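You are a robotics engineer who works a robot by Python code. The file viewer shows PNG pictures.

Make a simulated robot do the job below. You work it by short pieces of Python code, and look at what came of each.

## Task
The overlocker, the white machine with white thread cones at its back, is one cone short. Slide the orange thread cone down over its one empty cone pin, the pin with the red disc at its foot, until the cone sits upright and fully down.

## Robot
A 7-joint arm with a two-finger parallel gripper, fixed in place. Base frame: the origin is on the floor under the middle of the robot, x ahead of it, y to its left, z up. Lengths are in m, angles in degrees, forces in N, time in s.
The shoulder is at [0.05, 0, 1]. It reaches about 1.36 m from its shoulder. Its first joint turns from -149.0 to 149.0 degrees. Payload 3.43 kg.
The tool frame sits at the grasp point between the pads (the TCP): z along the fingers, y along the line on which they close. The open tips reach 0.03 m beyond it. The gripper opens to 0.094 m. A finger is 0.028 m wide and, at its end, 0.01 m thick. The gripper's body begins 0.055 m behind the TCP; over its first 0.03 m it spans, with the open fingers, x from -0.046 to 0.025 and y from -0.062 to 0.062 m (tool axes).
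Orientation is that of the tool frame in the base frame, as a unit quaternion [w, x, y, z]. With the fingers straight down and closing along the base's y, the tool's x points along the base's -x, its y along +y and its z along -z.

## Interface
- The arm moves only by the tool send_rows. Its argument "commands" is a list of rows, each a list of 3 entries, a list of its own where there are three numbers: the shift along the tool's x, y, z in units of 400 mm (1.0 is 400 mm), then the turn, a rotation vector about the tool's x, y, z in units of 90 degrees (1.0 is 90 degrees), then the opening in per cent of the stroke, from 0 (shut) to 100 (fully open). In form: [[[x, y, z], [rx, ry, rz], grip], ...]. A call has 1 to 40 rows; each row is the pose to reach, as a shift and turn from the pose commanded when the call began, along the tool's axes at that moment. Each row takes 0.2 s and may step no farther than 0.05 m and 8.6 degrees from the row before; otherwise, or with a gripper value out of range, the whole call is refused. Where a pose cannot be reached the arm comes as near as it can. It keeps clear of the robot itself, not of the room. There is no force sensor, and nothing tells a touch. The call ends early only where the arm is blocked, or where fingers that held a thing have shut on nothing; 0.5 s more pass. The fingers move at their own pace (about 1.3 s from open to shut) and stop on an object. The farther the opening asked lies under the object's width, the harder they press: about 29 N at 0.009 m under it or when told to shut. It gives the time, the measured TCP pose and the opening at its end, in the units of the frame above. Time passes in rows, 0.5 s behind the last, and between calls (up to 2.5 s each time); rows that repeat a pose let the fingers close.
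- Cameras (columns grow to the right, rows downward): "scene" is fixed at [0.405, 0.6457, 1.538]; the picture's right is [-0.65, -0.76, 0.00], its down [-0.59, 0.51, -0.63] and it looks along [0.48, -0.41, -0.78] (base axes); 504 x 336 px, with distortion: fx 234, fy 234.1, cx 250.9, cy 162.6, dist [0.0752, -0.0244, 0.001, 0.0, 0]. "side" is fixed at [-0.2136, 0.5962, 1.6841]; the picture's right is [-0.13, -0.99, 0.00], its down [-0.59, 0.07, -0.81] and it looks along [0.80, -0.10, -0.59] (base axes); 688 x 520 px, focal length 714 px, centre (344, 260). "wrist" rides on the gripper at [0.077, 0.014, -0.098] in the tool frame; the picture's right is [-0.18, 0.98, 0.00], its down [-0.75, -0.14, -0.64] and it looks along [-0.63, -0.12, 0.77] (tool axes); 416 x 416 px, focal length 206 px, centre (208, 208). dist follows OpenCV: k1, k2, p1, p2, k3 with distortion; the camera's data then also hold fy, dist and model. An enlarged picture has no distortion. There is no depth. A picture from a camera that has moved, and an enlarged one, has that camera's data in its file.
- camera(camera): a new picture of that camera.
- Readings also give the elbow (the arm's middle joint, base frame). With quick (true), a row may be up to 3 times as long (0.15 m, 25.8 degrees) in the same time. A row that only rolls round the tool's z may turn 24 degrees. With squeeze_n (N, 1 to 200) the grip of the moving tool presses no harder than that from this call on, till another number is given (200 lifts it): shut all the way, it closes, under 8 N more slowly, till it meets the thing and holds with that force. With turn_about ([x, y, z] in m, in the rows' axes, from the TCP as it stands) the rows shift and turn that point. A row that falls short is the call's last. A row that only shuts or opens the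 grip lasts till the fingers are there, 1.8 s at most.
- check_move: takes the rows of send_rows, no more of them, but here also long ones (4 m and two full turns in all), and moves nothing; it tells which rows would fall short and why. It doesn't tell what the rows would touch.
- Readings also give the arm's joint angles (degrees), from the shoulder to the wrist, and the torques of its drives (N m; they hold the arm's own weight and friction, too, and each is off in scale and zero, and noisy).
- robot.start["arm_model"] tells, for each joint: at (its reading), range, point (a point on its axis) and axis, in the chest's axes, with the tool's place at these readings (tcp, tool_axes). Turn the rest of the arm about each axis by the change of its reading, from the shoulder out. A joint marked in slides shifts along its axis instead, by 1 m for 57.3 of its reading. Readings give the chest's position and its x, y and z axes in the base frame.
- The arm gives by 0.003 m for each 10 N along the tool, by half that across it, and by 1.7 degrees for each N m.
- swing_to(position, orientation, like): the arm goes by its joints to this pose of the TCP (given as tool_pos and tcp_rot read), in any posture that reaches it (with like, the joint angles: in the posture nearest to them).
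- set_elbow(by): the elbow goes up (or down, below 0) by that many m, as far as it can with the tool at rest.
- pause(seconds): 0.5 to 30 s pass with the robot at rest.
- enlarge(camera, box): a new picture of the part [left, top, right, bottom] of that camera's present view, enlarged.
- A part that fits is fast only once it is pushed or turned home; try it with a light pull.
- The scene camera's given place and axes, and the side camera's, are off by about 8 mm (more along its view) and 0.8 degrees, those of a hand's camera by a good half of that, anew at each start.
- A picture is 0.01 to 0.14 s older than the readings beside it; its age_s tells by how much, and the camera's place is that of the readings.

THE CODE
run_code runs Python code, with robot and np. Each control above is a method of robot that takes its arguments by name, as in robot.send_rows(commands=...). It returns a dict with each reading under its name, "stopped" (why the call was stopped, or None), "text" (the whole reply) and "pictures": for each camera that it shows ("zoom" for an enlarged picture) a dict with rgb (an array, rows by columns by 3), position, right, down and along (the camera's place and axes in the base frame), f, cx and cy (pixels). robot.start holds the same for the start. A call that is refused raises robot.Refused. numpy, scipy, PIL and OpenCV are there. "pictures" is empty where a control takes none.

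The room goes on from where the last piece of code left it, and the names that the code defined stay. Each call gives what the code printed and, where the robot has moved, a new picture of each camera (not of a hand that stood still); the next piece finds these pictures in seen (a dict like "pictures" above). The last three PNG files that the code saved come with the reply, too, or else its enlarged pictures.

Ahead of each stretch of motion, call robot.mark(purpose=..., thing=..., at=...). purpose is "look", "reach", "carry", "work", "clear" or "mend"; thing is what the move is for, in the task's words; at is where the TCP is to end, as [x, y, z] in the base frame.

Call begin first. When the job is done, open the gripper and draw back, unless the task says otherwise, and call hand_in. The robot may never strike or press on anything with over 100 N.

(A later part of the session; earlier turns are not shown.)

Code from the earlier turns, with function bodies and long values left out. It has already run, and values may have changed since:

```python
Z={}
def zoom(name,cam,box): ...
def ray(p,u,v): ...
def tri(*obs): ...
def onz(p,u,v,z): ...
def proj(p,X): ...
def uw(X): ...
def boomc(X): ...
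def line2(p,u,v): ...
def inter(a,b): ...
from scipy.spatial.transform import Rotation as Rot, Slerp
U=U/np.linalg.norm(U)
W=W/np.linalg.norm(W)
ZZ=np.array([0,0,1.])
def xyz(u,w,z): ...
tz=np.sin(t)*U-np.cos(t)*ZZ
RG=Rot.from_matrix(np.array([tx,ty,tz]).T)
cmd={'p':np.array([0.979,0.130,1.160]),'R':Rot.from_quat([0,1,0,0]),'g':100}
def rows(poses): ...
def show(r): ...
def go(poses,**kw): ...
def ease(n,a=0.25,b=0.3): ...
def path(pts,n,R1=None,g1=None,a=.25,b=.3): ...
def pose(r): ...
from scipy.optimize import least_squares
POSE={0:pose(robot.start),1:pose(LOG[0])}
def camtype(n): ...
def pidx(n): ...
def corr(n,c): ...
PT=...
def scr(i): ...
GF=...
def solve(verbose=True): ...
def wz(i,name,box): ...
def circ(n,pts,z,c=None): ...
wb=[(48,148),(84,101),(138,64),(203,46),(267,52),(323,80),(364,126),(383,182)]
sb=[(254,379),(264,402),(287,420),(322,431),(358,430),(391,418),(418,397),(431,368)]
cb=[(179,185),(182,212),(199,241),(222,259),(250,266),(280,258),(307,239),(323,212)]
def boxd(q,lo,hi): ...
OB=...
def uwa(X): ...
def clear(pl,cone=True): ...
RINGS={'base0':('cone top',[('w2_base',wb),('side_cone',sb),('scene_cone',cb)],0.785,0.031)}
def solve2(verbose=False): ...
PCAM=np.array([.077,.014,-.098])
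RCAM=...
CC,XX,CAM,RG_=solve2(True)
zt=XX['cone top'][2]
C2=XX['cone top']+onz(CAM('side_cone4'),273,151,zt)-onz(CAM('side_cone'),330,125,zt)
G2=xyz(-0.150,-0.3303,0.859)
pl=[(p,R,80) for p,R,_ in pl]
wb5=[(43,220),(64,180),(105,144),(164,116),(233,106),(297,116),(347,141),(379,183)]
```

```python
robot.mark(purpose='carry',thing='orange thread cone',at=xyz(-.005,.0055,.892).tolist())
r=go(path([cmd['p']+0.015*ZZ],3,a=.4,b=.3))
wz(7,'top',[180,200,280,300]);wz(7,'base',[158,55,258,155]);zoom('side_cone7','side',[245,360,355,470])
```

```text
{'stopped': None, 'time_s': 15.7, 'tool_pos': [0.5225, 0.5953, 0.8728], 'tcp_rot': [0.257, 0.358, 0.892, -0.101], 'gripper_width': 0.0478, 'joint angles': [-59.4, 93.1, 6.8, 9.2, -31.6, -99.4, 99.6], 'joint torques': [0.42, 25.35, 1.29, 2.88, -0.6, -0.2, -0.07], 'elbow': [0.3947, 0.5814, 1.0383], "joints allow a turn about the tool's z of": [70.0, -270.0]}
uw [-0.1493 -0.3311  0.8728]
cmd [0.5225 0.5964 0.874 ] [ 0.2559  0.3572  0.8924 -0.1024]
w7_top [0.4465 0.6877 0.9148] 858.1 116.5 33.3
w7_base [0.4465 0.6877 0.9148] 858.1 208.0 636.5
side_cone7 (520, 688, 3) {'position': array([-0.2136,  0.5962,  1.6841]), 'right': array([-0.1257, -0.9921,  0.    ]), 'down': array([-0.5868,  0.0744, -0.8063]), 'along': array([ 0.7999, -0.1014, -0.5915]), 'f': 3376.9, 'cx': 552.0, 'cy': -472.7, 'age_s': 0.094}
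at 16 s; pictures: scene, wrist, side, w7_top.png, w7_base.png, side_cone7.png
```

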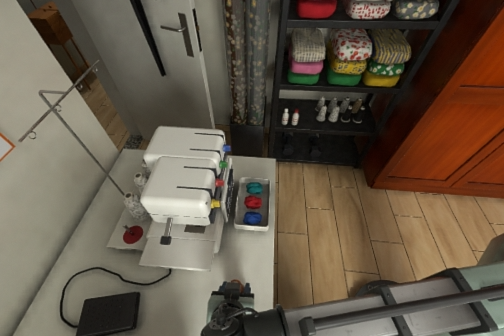

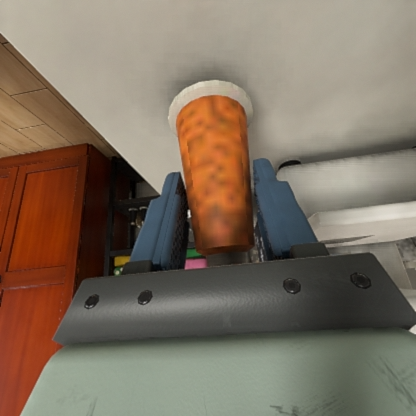

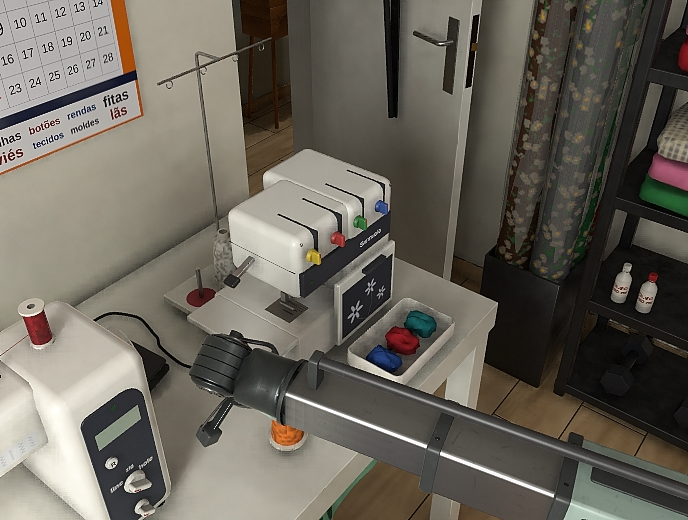

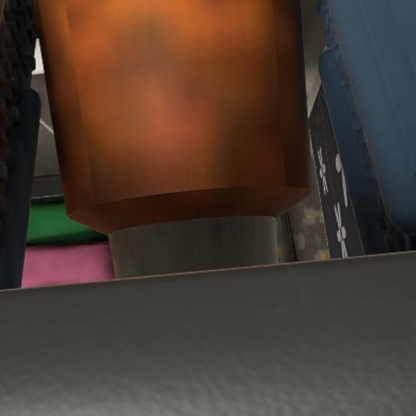

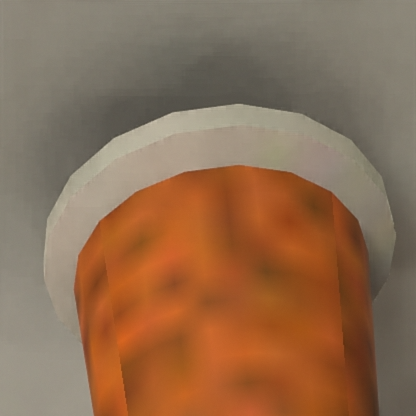

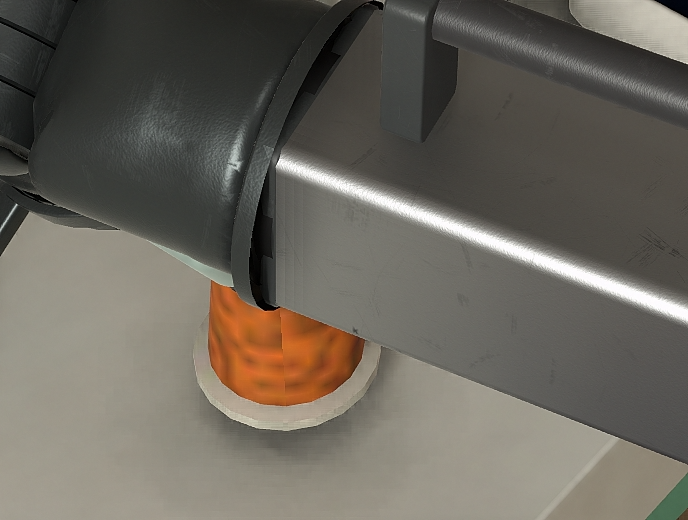

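```python
def clear2(pl):
    out=clear(pl,False);th=np.linspace(0,2*np.pi,24)
    for p,R,g in pl:
        X=np.vstack([p+0.0085*U+np.c_[r*np.cos(th),r*np.sin(th),0*th+z] for r,z in((.031,-.076),(.026,-.05),(.024,-.02),(.021,.02))])
        for b,(lo,hi) in OB.items():
            d=round(float(boxd(uwa(X),lo,hi)),3)
            if d<.06:out['cone',b]=min(out.get(('cone',b),9),d)
    return out
H=xyz(-.005,.006,.977)
pl=path([xyz(-.142,-.326,.965),xyz(-.130,-.27,1.065),xyz(-.121,-.17,1.112),xyz(-.09,-.068,1.085),xyz(-.032,-.008,1.025),H],20)
print(clear2(pl));print(np.array([uw(p) for p,_,_ in pl]))
assert min(clear2(pl).values())>0.007
chk=robot.check_move(commands=rows(pl))['text'];print(chk);assert 'every row is in reach' in chk
r=go(pl)
wz(8,'base',[158,55,258,155]);wz(8,'pin',[150,0,260,110]);zoom('side_pin8','side',[150,235,265,322])
```

```text
{('hand', 'bed'): 0.017, ('hand', 'lever'): 0.058, ('hand', 'head'): 0.03, ('hand', 'white'): 0.038, ('cam', 'sew'): 0.033, ('cam', 'wheel'): 0.031, ('wrist', 'bar'): 0.057, ('wrist', 'sew'): 0.03, ('wrist', 'wheel'): 0.043, ('boom', 'head'): 0.04, ('boom', 'sew'): 0.04, ('boom', 'wheel'): 0.053, ('cone', 'bed'): 0.034, ('cone', 'lever'): 0.025, ('cone', 'head'): 0.041, ('cone', 'white'): 0.009}
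[[-0.1495 -0.3305  0.8798]
 [-0.1482 -0.3309  0.8964]
 [-0.146  -0.3308  0.9223]
 [-0.1431 -0.3279  0.9545]
 [-0.1393 -0.3191  0.9893]
 [-0.1352 -0.3036  1.0227]
 [-0.1314 -0.2817  1.0528]
 [-0.1286 -0.2542  1.0784]
 [-0.1262 -0.222   1.098 ]
 [-0.1231 -0.187   1.1097]
 [-0.118  -0.1509  1.112 ]
 [-0.1098 -0.1154  1.1053]
 [-0.0975 -0.0822  1.0925]
 [-0.0801 -0.0532  1.0759]
 [-0.0592 -0.0297  1.0565]
 [-0.0393 -0.013   1.0347]
 [-0.0239 -0.0032  1.0125]
 [-0.0134  0.0022  0.9935]
 [-0.0071  0.0051  0.9812]
 [-0.005   0.006   0.977 ]]
every row is in reach
{'stopped': None, 'time_s': 20.0, 'tool_pos': [0.86, 0.7397, 0.977], 'tcp_rot': [0.257, 0.358, 0.892, -0.101], 'gripper_width': 0.0478, 'joint angles': [-48.0, 97.6, 16.3, 18.3, -32.3, -97.2, 87.5], 'joint torques': [0.69, 37.32, 5.0, 6.13, -0.51, 0.0, -0.03], 'elbow': [0.715, 0.7385, 1.1357], "joints allow a turn about the tool's z of": [80.0, -260.0]}
uw [-0.0046  0.0063  0.977 ]
cmd [0.8595 0.7398 0.977 ] [ 0.2559  0.3572  0.8924 -0.1024]
w8_base [0.7837 0.8315 1.0174] 858.1 208.0 636.5
w8_pin [0.7837 0.8315 1.0174] 780.1 219.3 786.6
side_pin8 (520, 688, 3) {'position': array([-0.2136,  0.5962,  1.6841]), 'right': array([-0.1257, -0.9921,  0.    ]), 'down': array([-0.5868,  0.0744, -0.8063]), 'along': array([ 0.7999, -0.1014, -0.5915]), 'f': 4269.6, 'cx': 1159.9, 'cy': 149.4, 'age_s': 0.079}
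at 20 s; pictures: scene, wrist, side, w8_base.png, w8_pin.png, side_pin8.png
```

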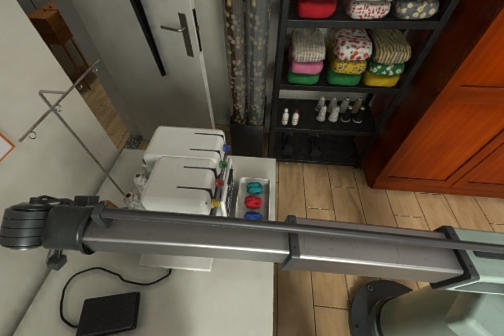

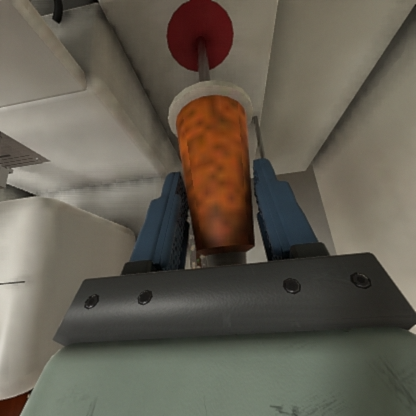

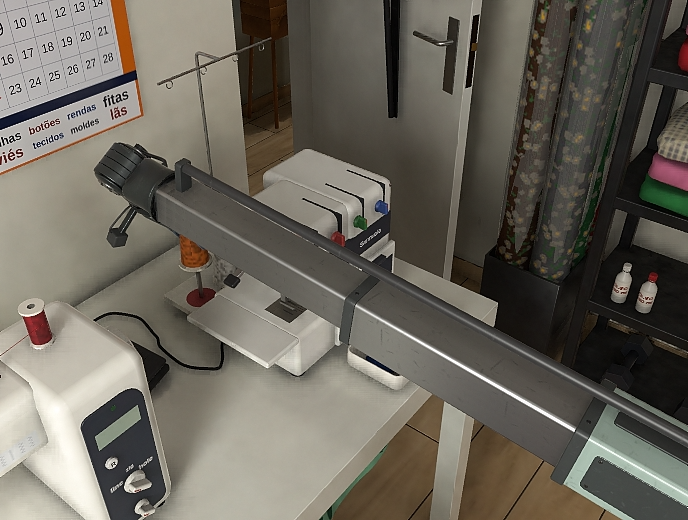

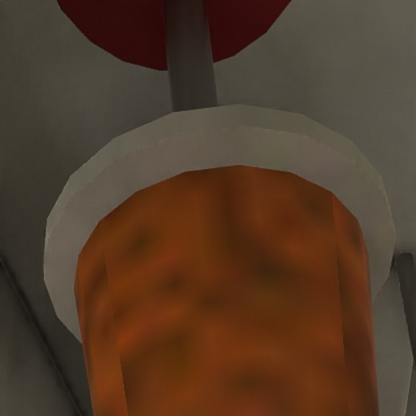

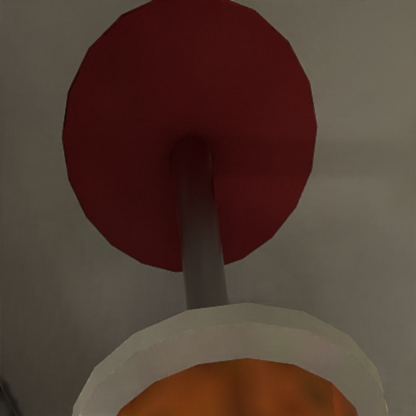

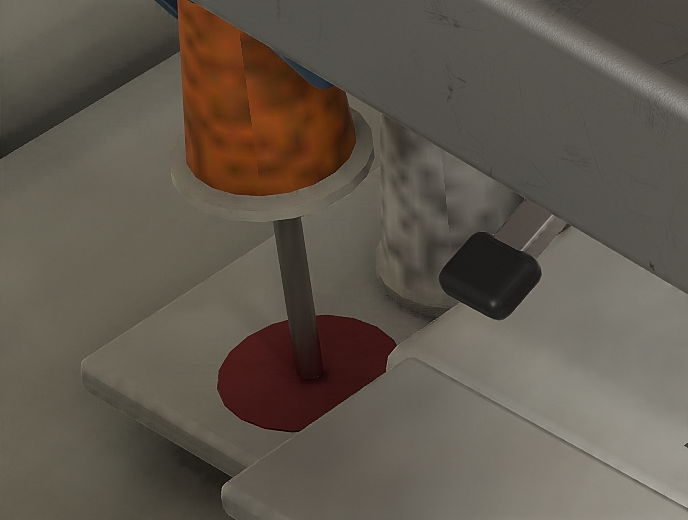

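```python
wf=[(47,219),(68,178),(109,142),(168,114),(238,104),(302,113),(352,139),(384,181)]
sf=[(172,180),(183,199),(211,215),(247,222),(291,219),(329,205),(358,184),(373,160)]
wd=[(63,133),(68,172),(81,209),(106,241),(139,263),(178,272),(257,252),(286,224),(307,188),(317,128),(310,80),(292,42),(264,15),(121,13),(88,45),(68,89)]
sd_=[(218,388),(224,408),(243,423),(268,430),(293,432),(223,364),(242,341),(268,326),(326,315),(358,319),(382,330)]
cd=[(173,196),(175,223),(191,242),(219,248),(253,241),(286,221),(308,193),(316,163),(309,136),(290,119),(262,115),(231,121),(182,167)]
def circ2(n,pts,z):
    p=corr(n,CC);Q=np.array([uw(onz(p,u,v,z))[:2] for u,v in pts])
    s=least_squares(lambda x:np.linalg.norm(Q-x[:2],axis=1)-x[2],np.r_[Q.mean(0),.03]);return np.r_[s.x,np.abs(s.fun).max()]
for z in(.899,.902,.905):print('flange',z,circ2('w8_base',wf,z),circ2('side_pin8',sf,z))
for z in(.813,.816,.819,.822):print('disc',z,circ2('w8_pin',wd,z),circ2('side_pin8',sd_,z),circ2('scene_pin2',cd,z))
print('flange on table',circ2('w6_base',wf,.7833))
pc=corr('w8_pin',CC)
for z in(.816,.84,.858):print(z,proj(pc,xyz(.0033,.0055,z)))
```

```text
flange 0.899 [0.0027 0.0065 0.0313 0.0001] [0.0031 0.0077 0.0306 0.0003]
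flange 0.902 [-0.0006  0.0067  0.0304  0.0001] [0.0004 0.0044 0.0305 0.0003]
flange 0.905 [-0.004   0.0069  0.0296  0.0001] [-0.0022  0.0012  0.0304  0.0003]
disc 0.813 [0.0036 0.0058 0.0298 0.0004] [0.0056 0.0078 0.0296 0.0006] [0.0044 0.0071 0.0294 0.0008]
disc 0.816 [0.0017 0.0059 0.0293 0.0003] [0.0032 0.0049 0.0295 0.0006] [0.0032 0.0055 0.0293 0.0008]
disc 0.819 [-0.0002  0.0061  0.0289  0.0003] [0.0009 0.002  0.0294 0.0006] [0.0021 0.0039 0.0291 0.0008]
disc 0.822 [-0.0021  0.0062  0.0284  0.0003] [-0.0015 -0.0009  0.0293  0.0006] [0.001  0.0023 0.029  0.0008]
flange on table [-0.1413 -0.3308  0.0311  0.0001]
0.816 [190.942  161.0534]
0.84 [199.5219 235.2563]
0.858 [206.4647 295.3015]
at 20 s; pictures: none, as the robot has not moved
```

```python
E=xyz(-.004,.0052,.8915)
p0=cmd['p'].copy();pl=[]
for s in ease(11,.3,.5):
    q=p0+(E-p0)*min(1,s*6);q[2]=p0[2]+(E[2]-p0[2])*s;pl.append((q,RG,0))
print(clear2(pl))
robot.mark(purpose='carry',thing='orange thread cone down over the empty cone pin',at=E.tolist())
r=go(pl)
wz(9,'base',[158,55,258,155]);wz(9,'top',[180,200,280,300]);zoom('side_pin9','side',[150,235,265,322])
```

```text
{('hand', 'bed'): 0.015, ('hand', 'head'): 0.051, ('hand', 'white'): 0.026, ('boom', 'lever'): 0.001, ('boom', 'head'): 0.032, ('cone', 'bed'): 0.034, ('cone', 'white'): 0.008}
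{'stopped': None, 'time_s': 22.4, 'tool_pos': [0.8585, 0.7388, 0.8937], 'tcp_rot': [0.257, 0.358, 0.892, -0.101], 'gripper_width': 0.0478, 'joint angles': [-48.0, 93.3, 16.0, 18.0, -32.2, -93.5, 89.8], 'joint torques': [0.5, 28.51, 1.43, 2.61, -0.07, 0.08, 0.04], 'elbow': [0.7153, 0.7382, 1.0606], "joints allow a turn about the tool's z of": [80.0, -260.0]}
uw [-0.0051  0.0046  0.8937]
cmd [0.8597 0.7385 0.8915] [ 0.2559  0.3572  0.8924 -0.1024]
w9_base [0.7824 0.83   0.9351] 858.1 208.0 636.5
w9_top [0.7824 0.83   0.9351] 858.1 116.5 33.3
side_pin9 (520, 688, 3) {'position': array([-0.2136,  0.5962,  1.6841]), 'right': array([-0.1257, -0.9921,  0.    ]), 'down': array([-0.5868,  0.0744, -0.8063]), 'along': array([ 0.7999, -0.1014, -0.5915]), 'f': 4269.6, 'cx': 1159.9, 'cy': 149.4, 'age_s': 0.09}
at 22 s; pictures: scene, wrist, side, w9_base.png, w9_top.png, side_pin9.png
```

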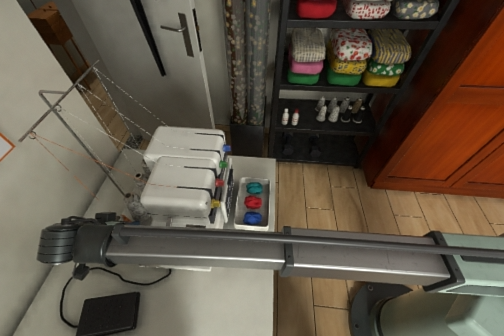

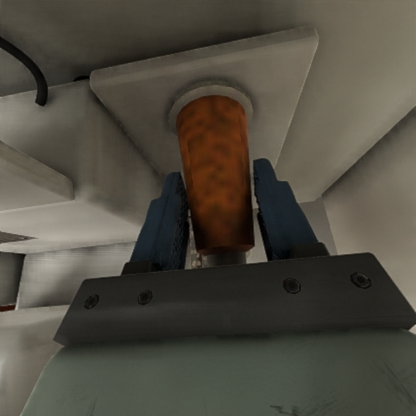

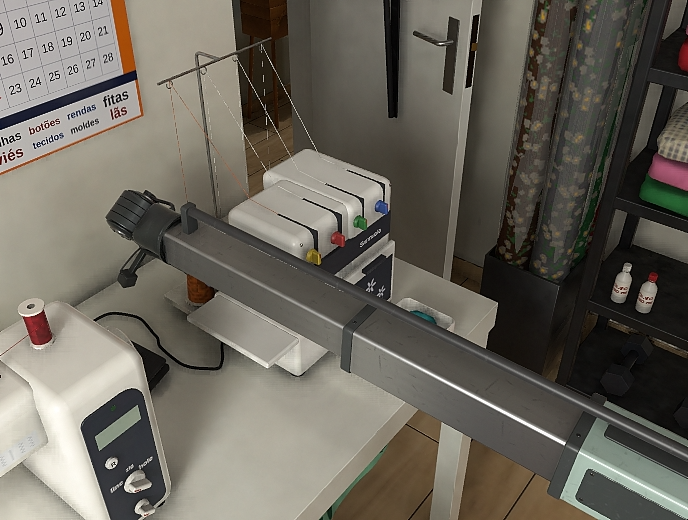

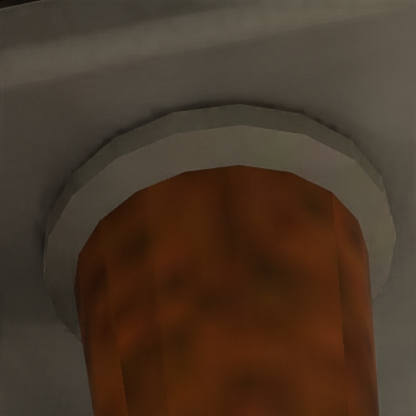

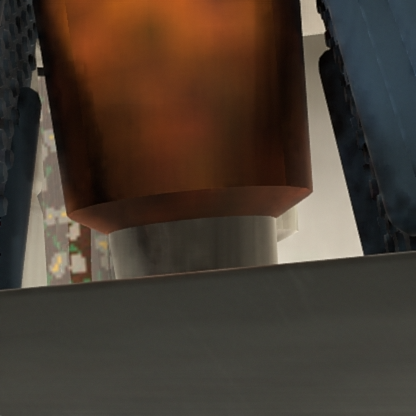

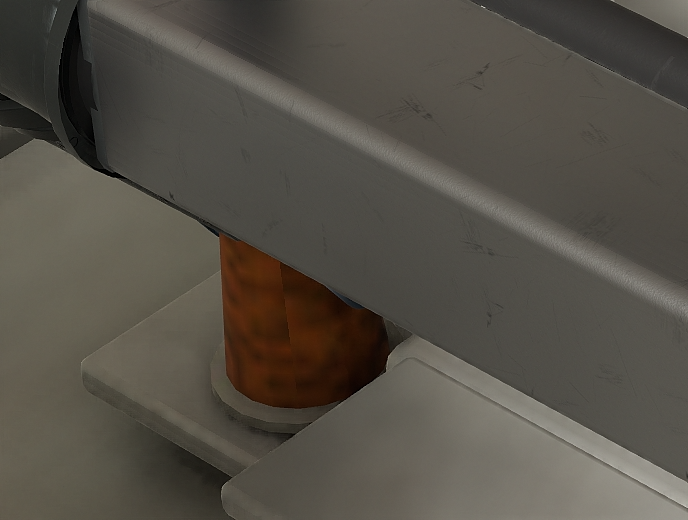

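```python
B=cmd['p']-0.14*tz+0.01*ZZ
robot.mark(purpose='clear',thing='orange thread cone',at=B.tolist())
r=go([(cmd['p'],RG,78)])
assert r['gripper_width']>0.068
pl=path([B],9,g1=100,a=.45,b=.35)
print(clear(pl,False))
r=go(pl)
wz(10,'cone',[130,40,300,210]);zoom('side_pin10','side',[150,210,270,330]);zoom('scene_pin10','scene',[95,160,185,260])
```

```text
{'stopped': None, 'time_s': 23.4, 'tool_pos': [0.8588, 0.7382, 0.8911], 'tcp_rot': [0.257, 0.358, 0.892, -0.101], 'gripper_width': 0.0739, 'joint angles': [-48.0, 93.2, 16.0, 18.0, -32.2, -93.4, 89.9], 'joint torques': [0.86, 35.08, 1.26, 2.46, -0.52, -0.04, 0.05], 'elbow': [0.7138, 0.7401, 1.0569], "joints allow a turn about the tool's z of": [80.0, -260.0]}
uw [-0.0044  0.0044  0.8911]
cmd [0.8597 0.7385 0.8915] [ 0.2559  0.3572  0.8924 -0.1024]
{('hand', 'bed'): 0.015, ('hand', 'head'): 0.051, ('hand', 'white'): 0.028, ('boom', 'lever'): 0.004, ('boom', 'head'): 0.034}
{'stopped': None, 'time_s': 25.6, 'tool_pos': [0.8054, 0.7881, 1.0193], 'tcp_rot': [0.256, 0.357, 0.893, -0.101], 'gripper_width': 0.0938, 'joint angles': [-51.8, 99.7, 16.6, 18.5, -32.6, -101.2, 89.4], 'joint torques': [-1.01, 36.43, 5.58, 6.55, -0.48, -0.15, 0.16], 'elbow': [0.6679, 0.7877, 1.1734], "joints allow a turn about the tool's z of": [80.0, -260.0]}
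uw [-0.0775  0.0036  1.0193]
cmd [0.806  0.7897 1.0202] [ 0.2559  0.3572  0.8924 -0.1024]
w10_cone [0.7303 0.8815 1.0608] 504.8 190.9 411.1
side_pin10 (520, 688, 3) {'position': array([-0.2136,  0.5962,  1.6841]), 'right': array([-0.1257, -0.9921,  0.    ]), 'down': array([-0.5868,  0.0744, -0.8063]), 'along': array([ 0.7999, -0.1014, -0.5915]), 'f': 3095.5, 'cx': 924.7, 'cy': 216.7, 'age_s': 0.104}
scene_pin10 (332, 504, 3) {'position': array([0.405 , 0.6457, 1.538 ]), 'right': array([-0.6486, -0.7612,  0.    ]), 'down': array([-0.5932,  0.5054, -0.6267]), 'along': array([ 0.477 , -0.4064, -0.7793]), 'f': 790.7, 'cx': 617.8, 'cy': 8.7, 'age_s': 0.064}
at 26 s; pictures: scene, wrist, side, w10_cone.png, side_pin10.png, scene_pin10.png
```

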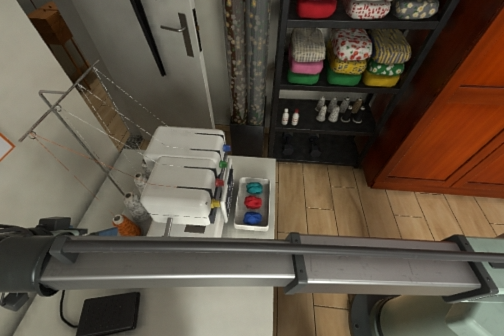

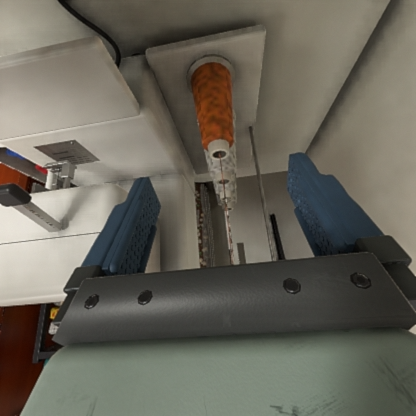

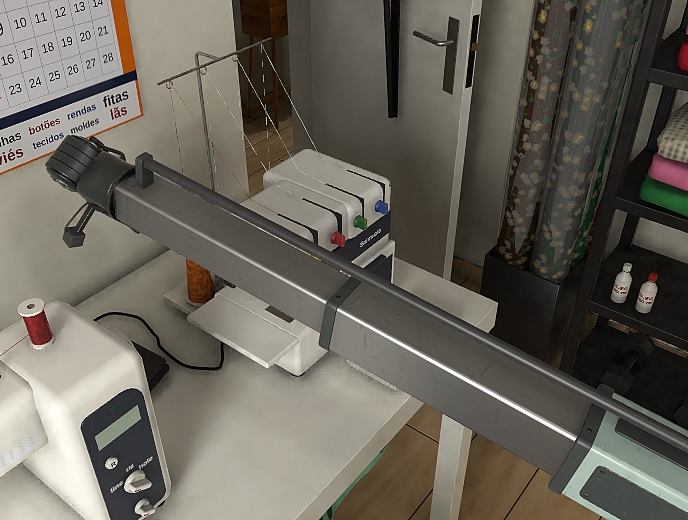

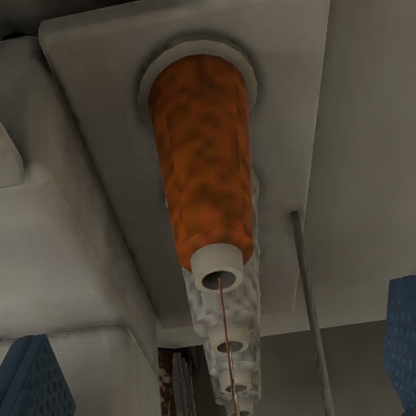

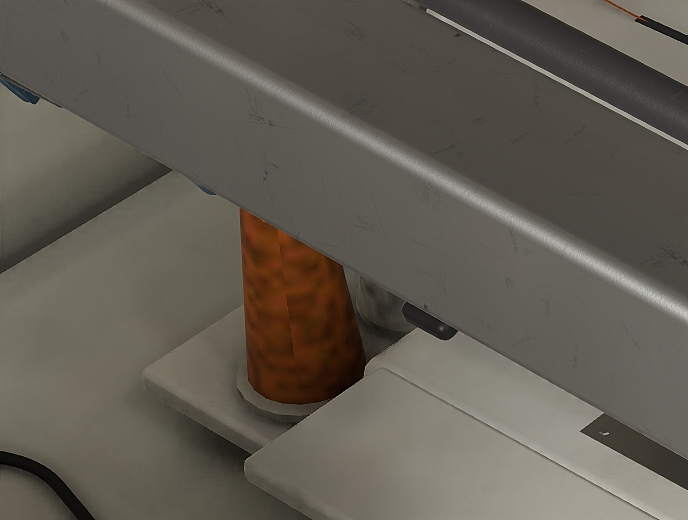

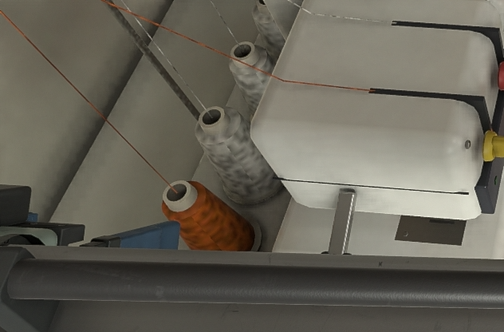

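```python
cw,cs=corr('w10_cone',CC),corr('scene_pin10',CC)
o,e=tri((cw,219,280),(cs,177,192));w_,e2=tri((cw,229,347),(cs,212,116))
print('orange top',uw(o),e,'white top',uw(w_),e2,'pin base',uw(XX['pin base']))
print('foot',circ2('w10_cone',[(139,88),(148,66),(168,48),(196,40),(224,42),(246,57),(256,78)],.816))
```

```text
orange top [0.0038 0.0058 0.9277] [0.0002, 0.0002] white top [0.0767 0.0043 0.9276] [0.0002, 0.0002] pin base [0.0032 0.0055 0.8161]
foot [0.006  0.006  0.0315 0.0005]
at 26 s; pictures: none, as the robot has not moved
```

Request:
hand_in()

```text
Handed in.
```

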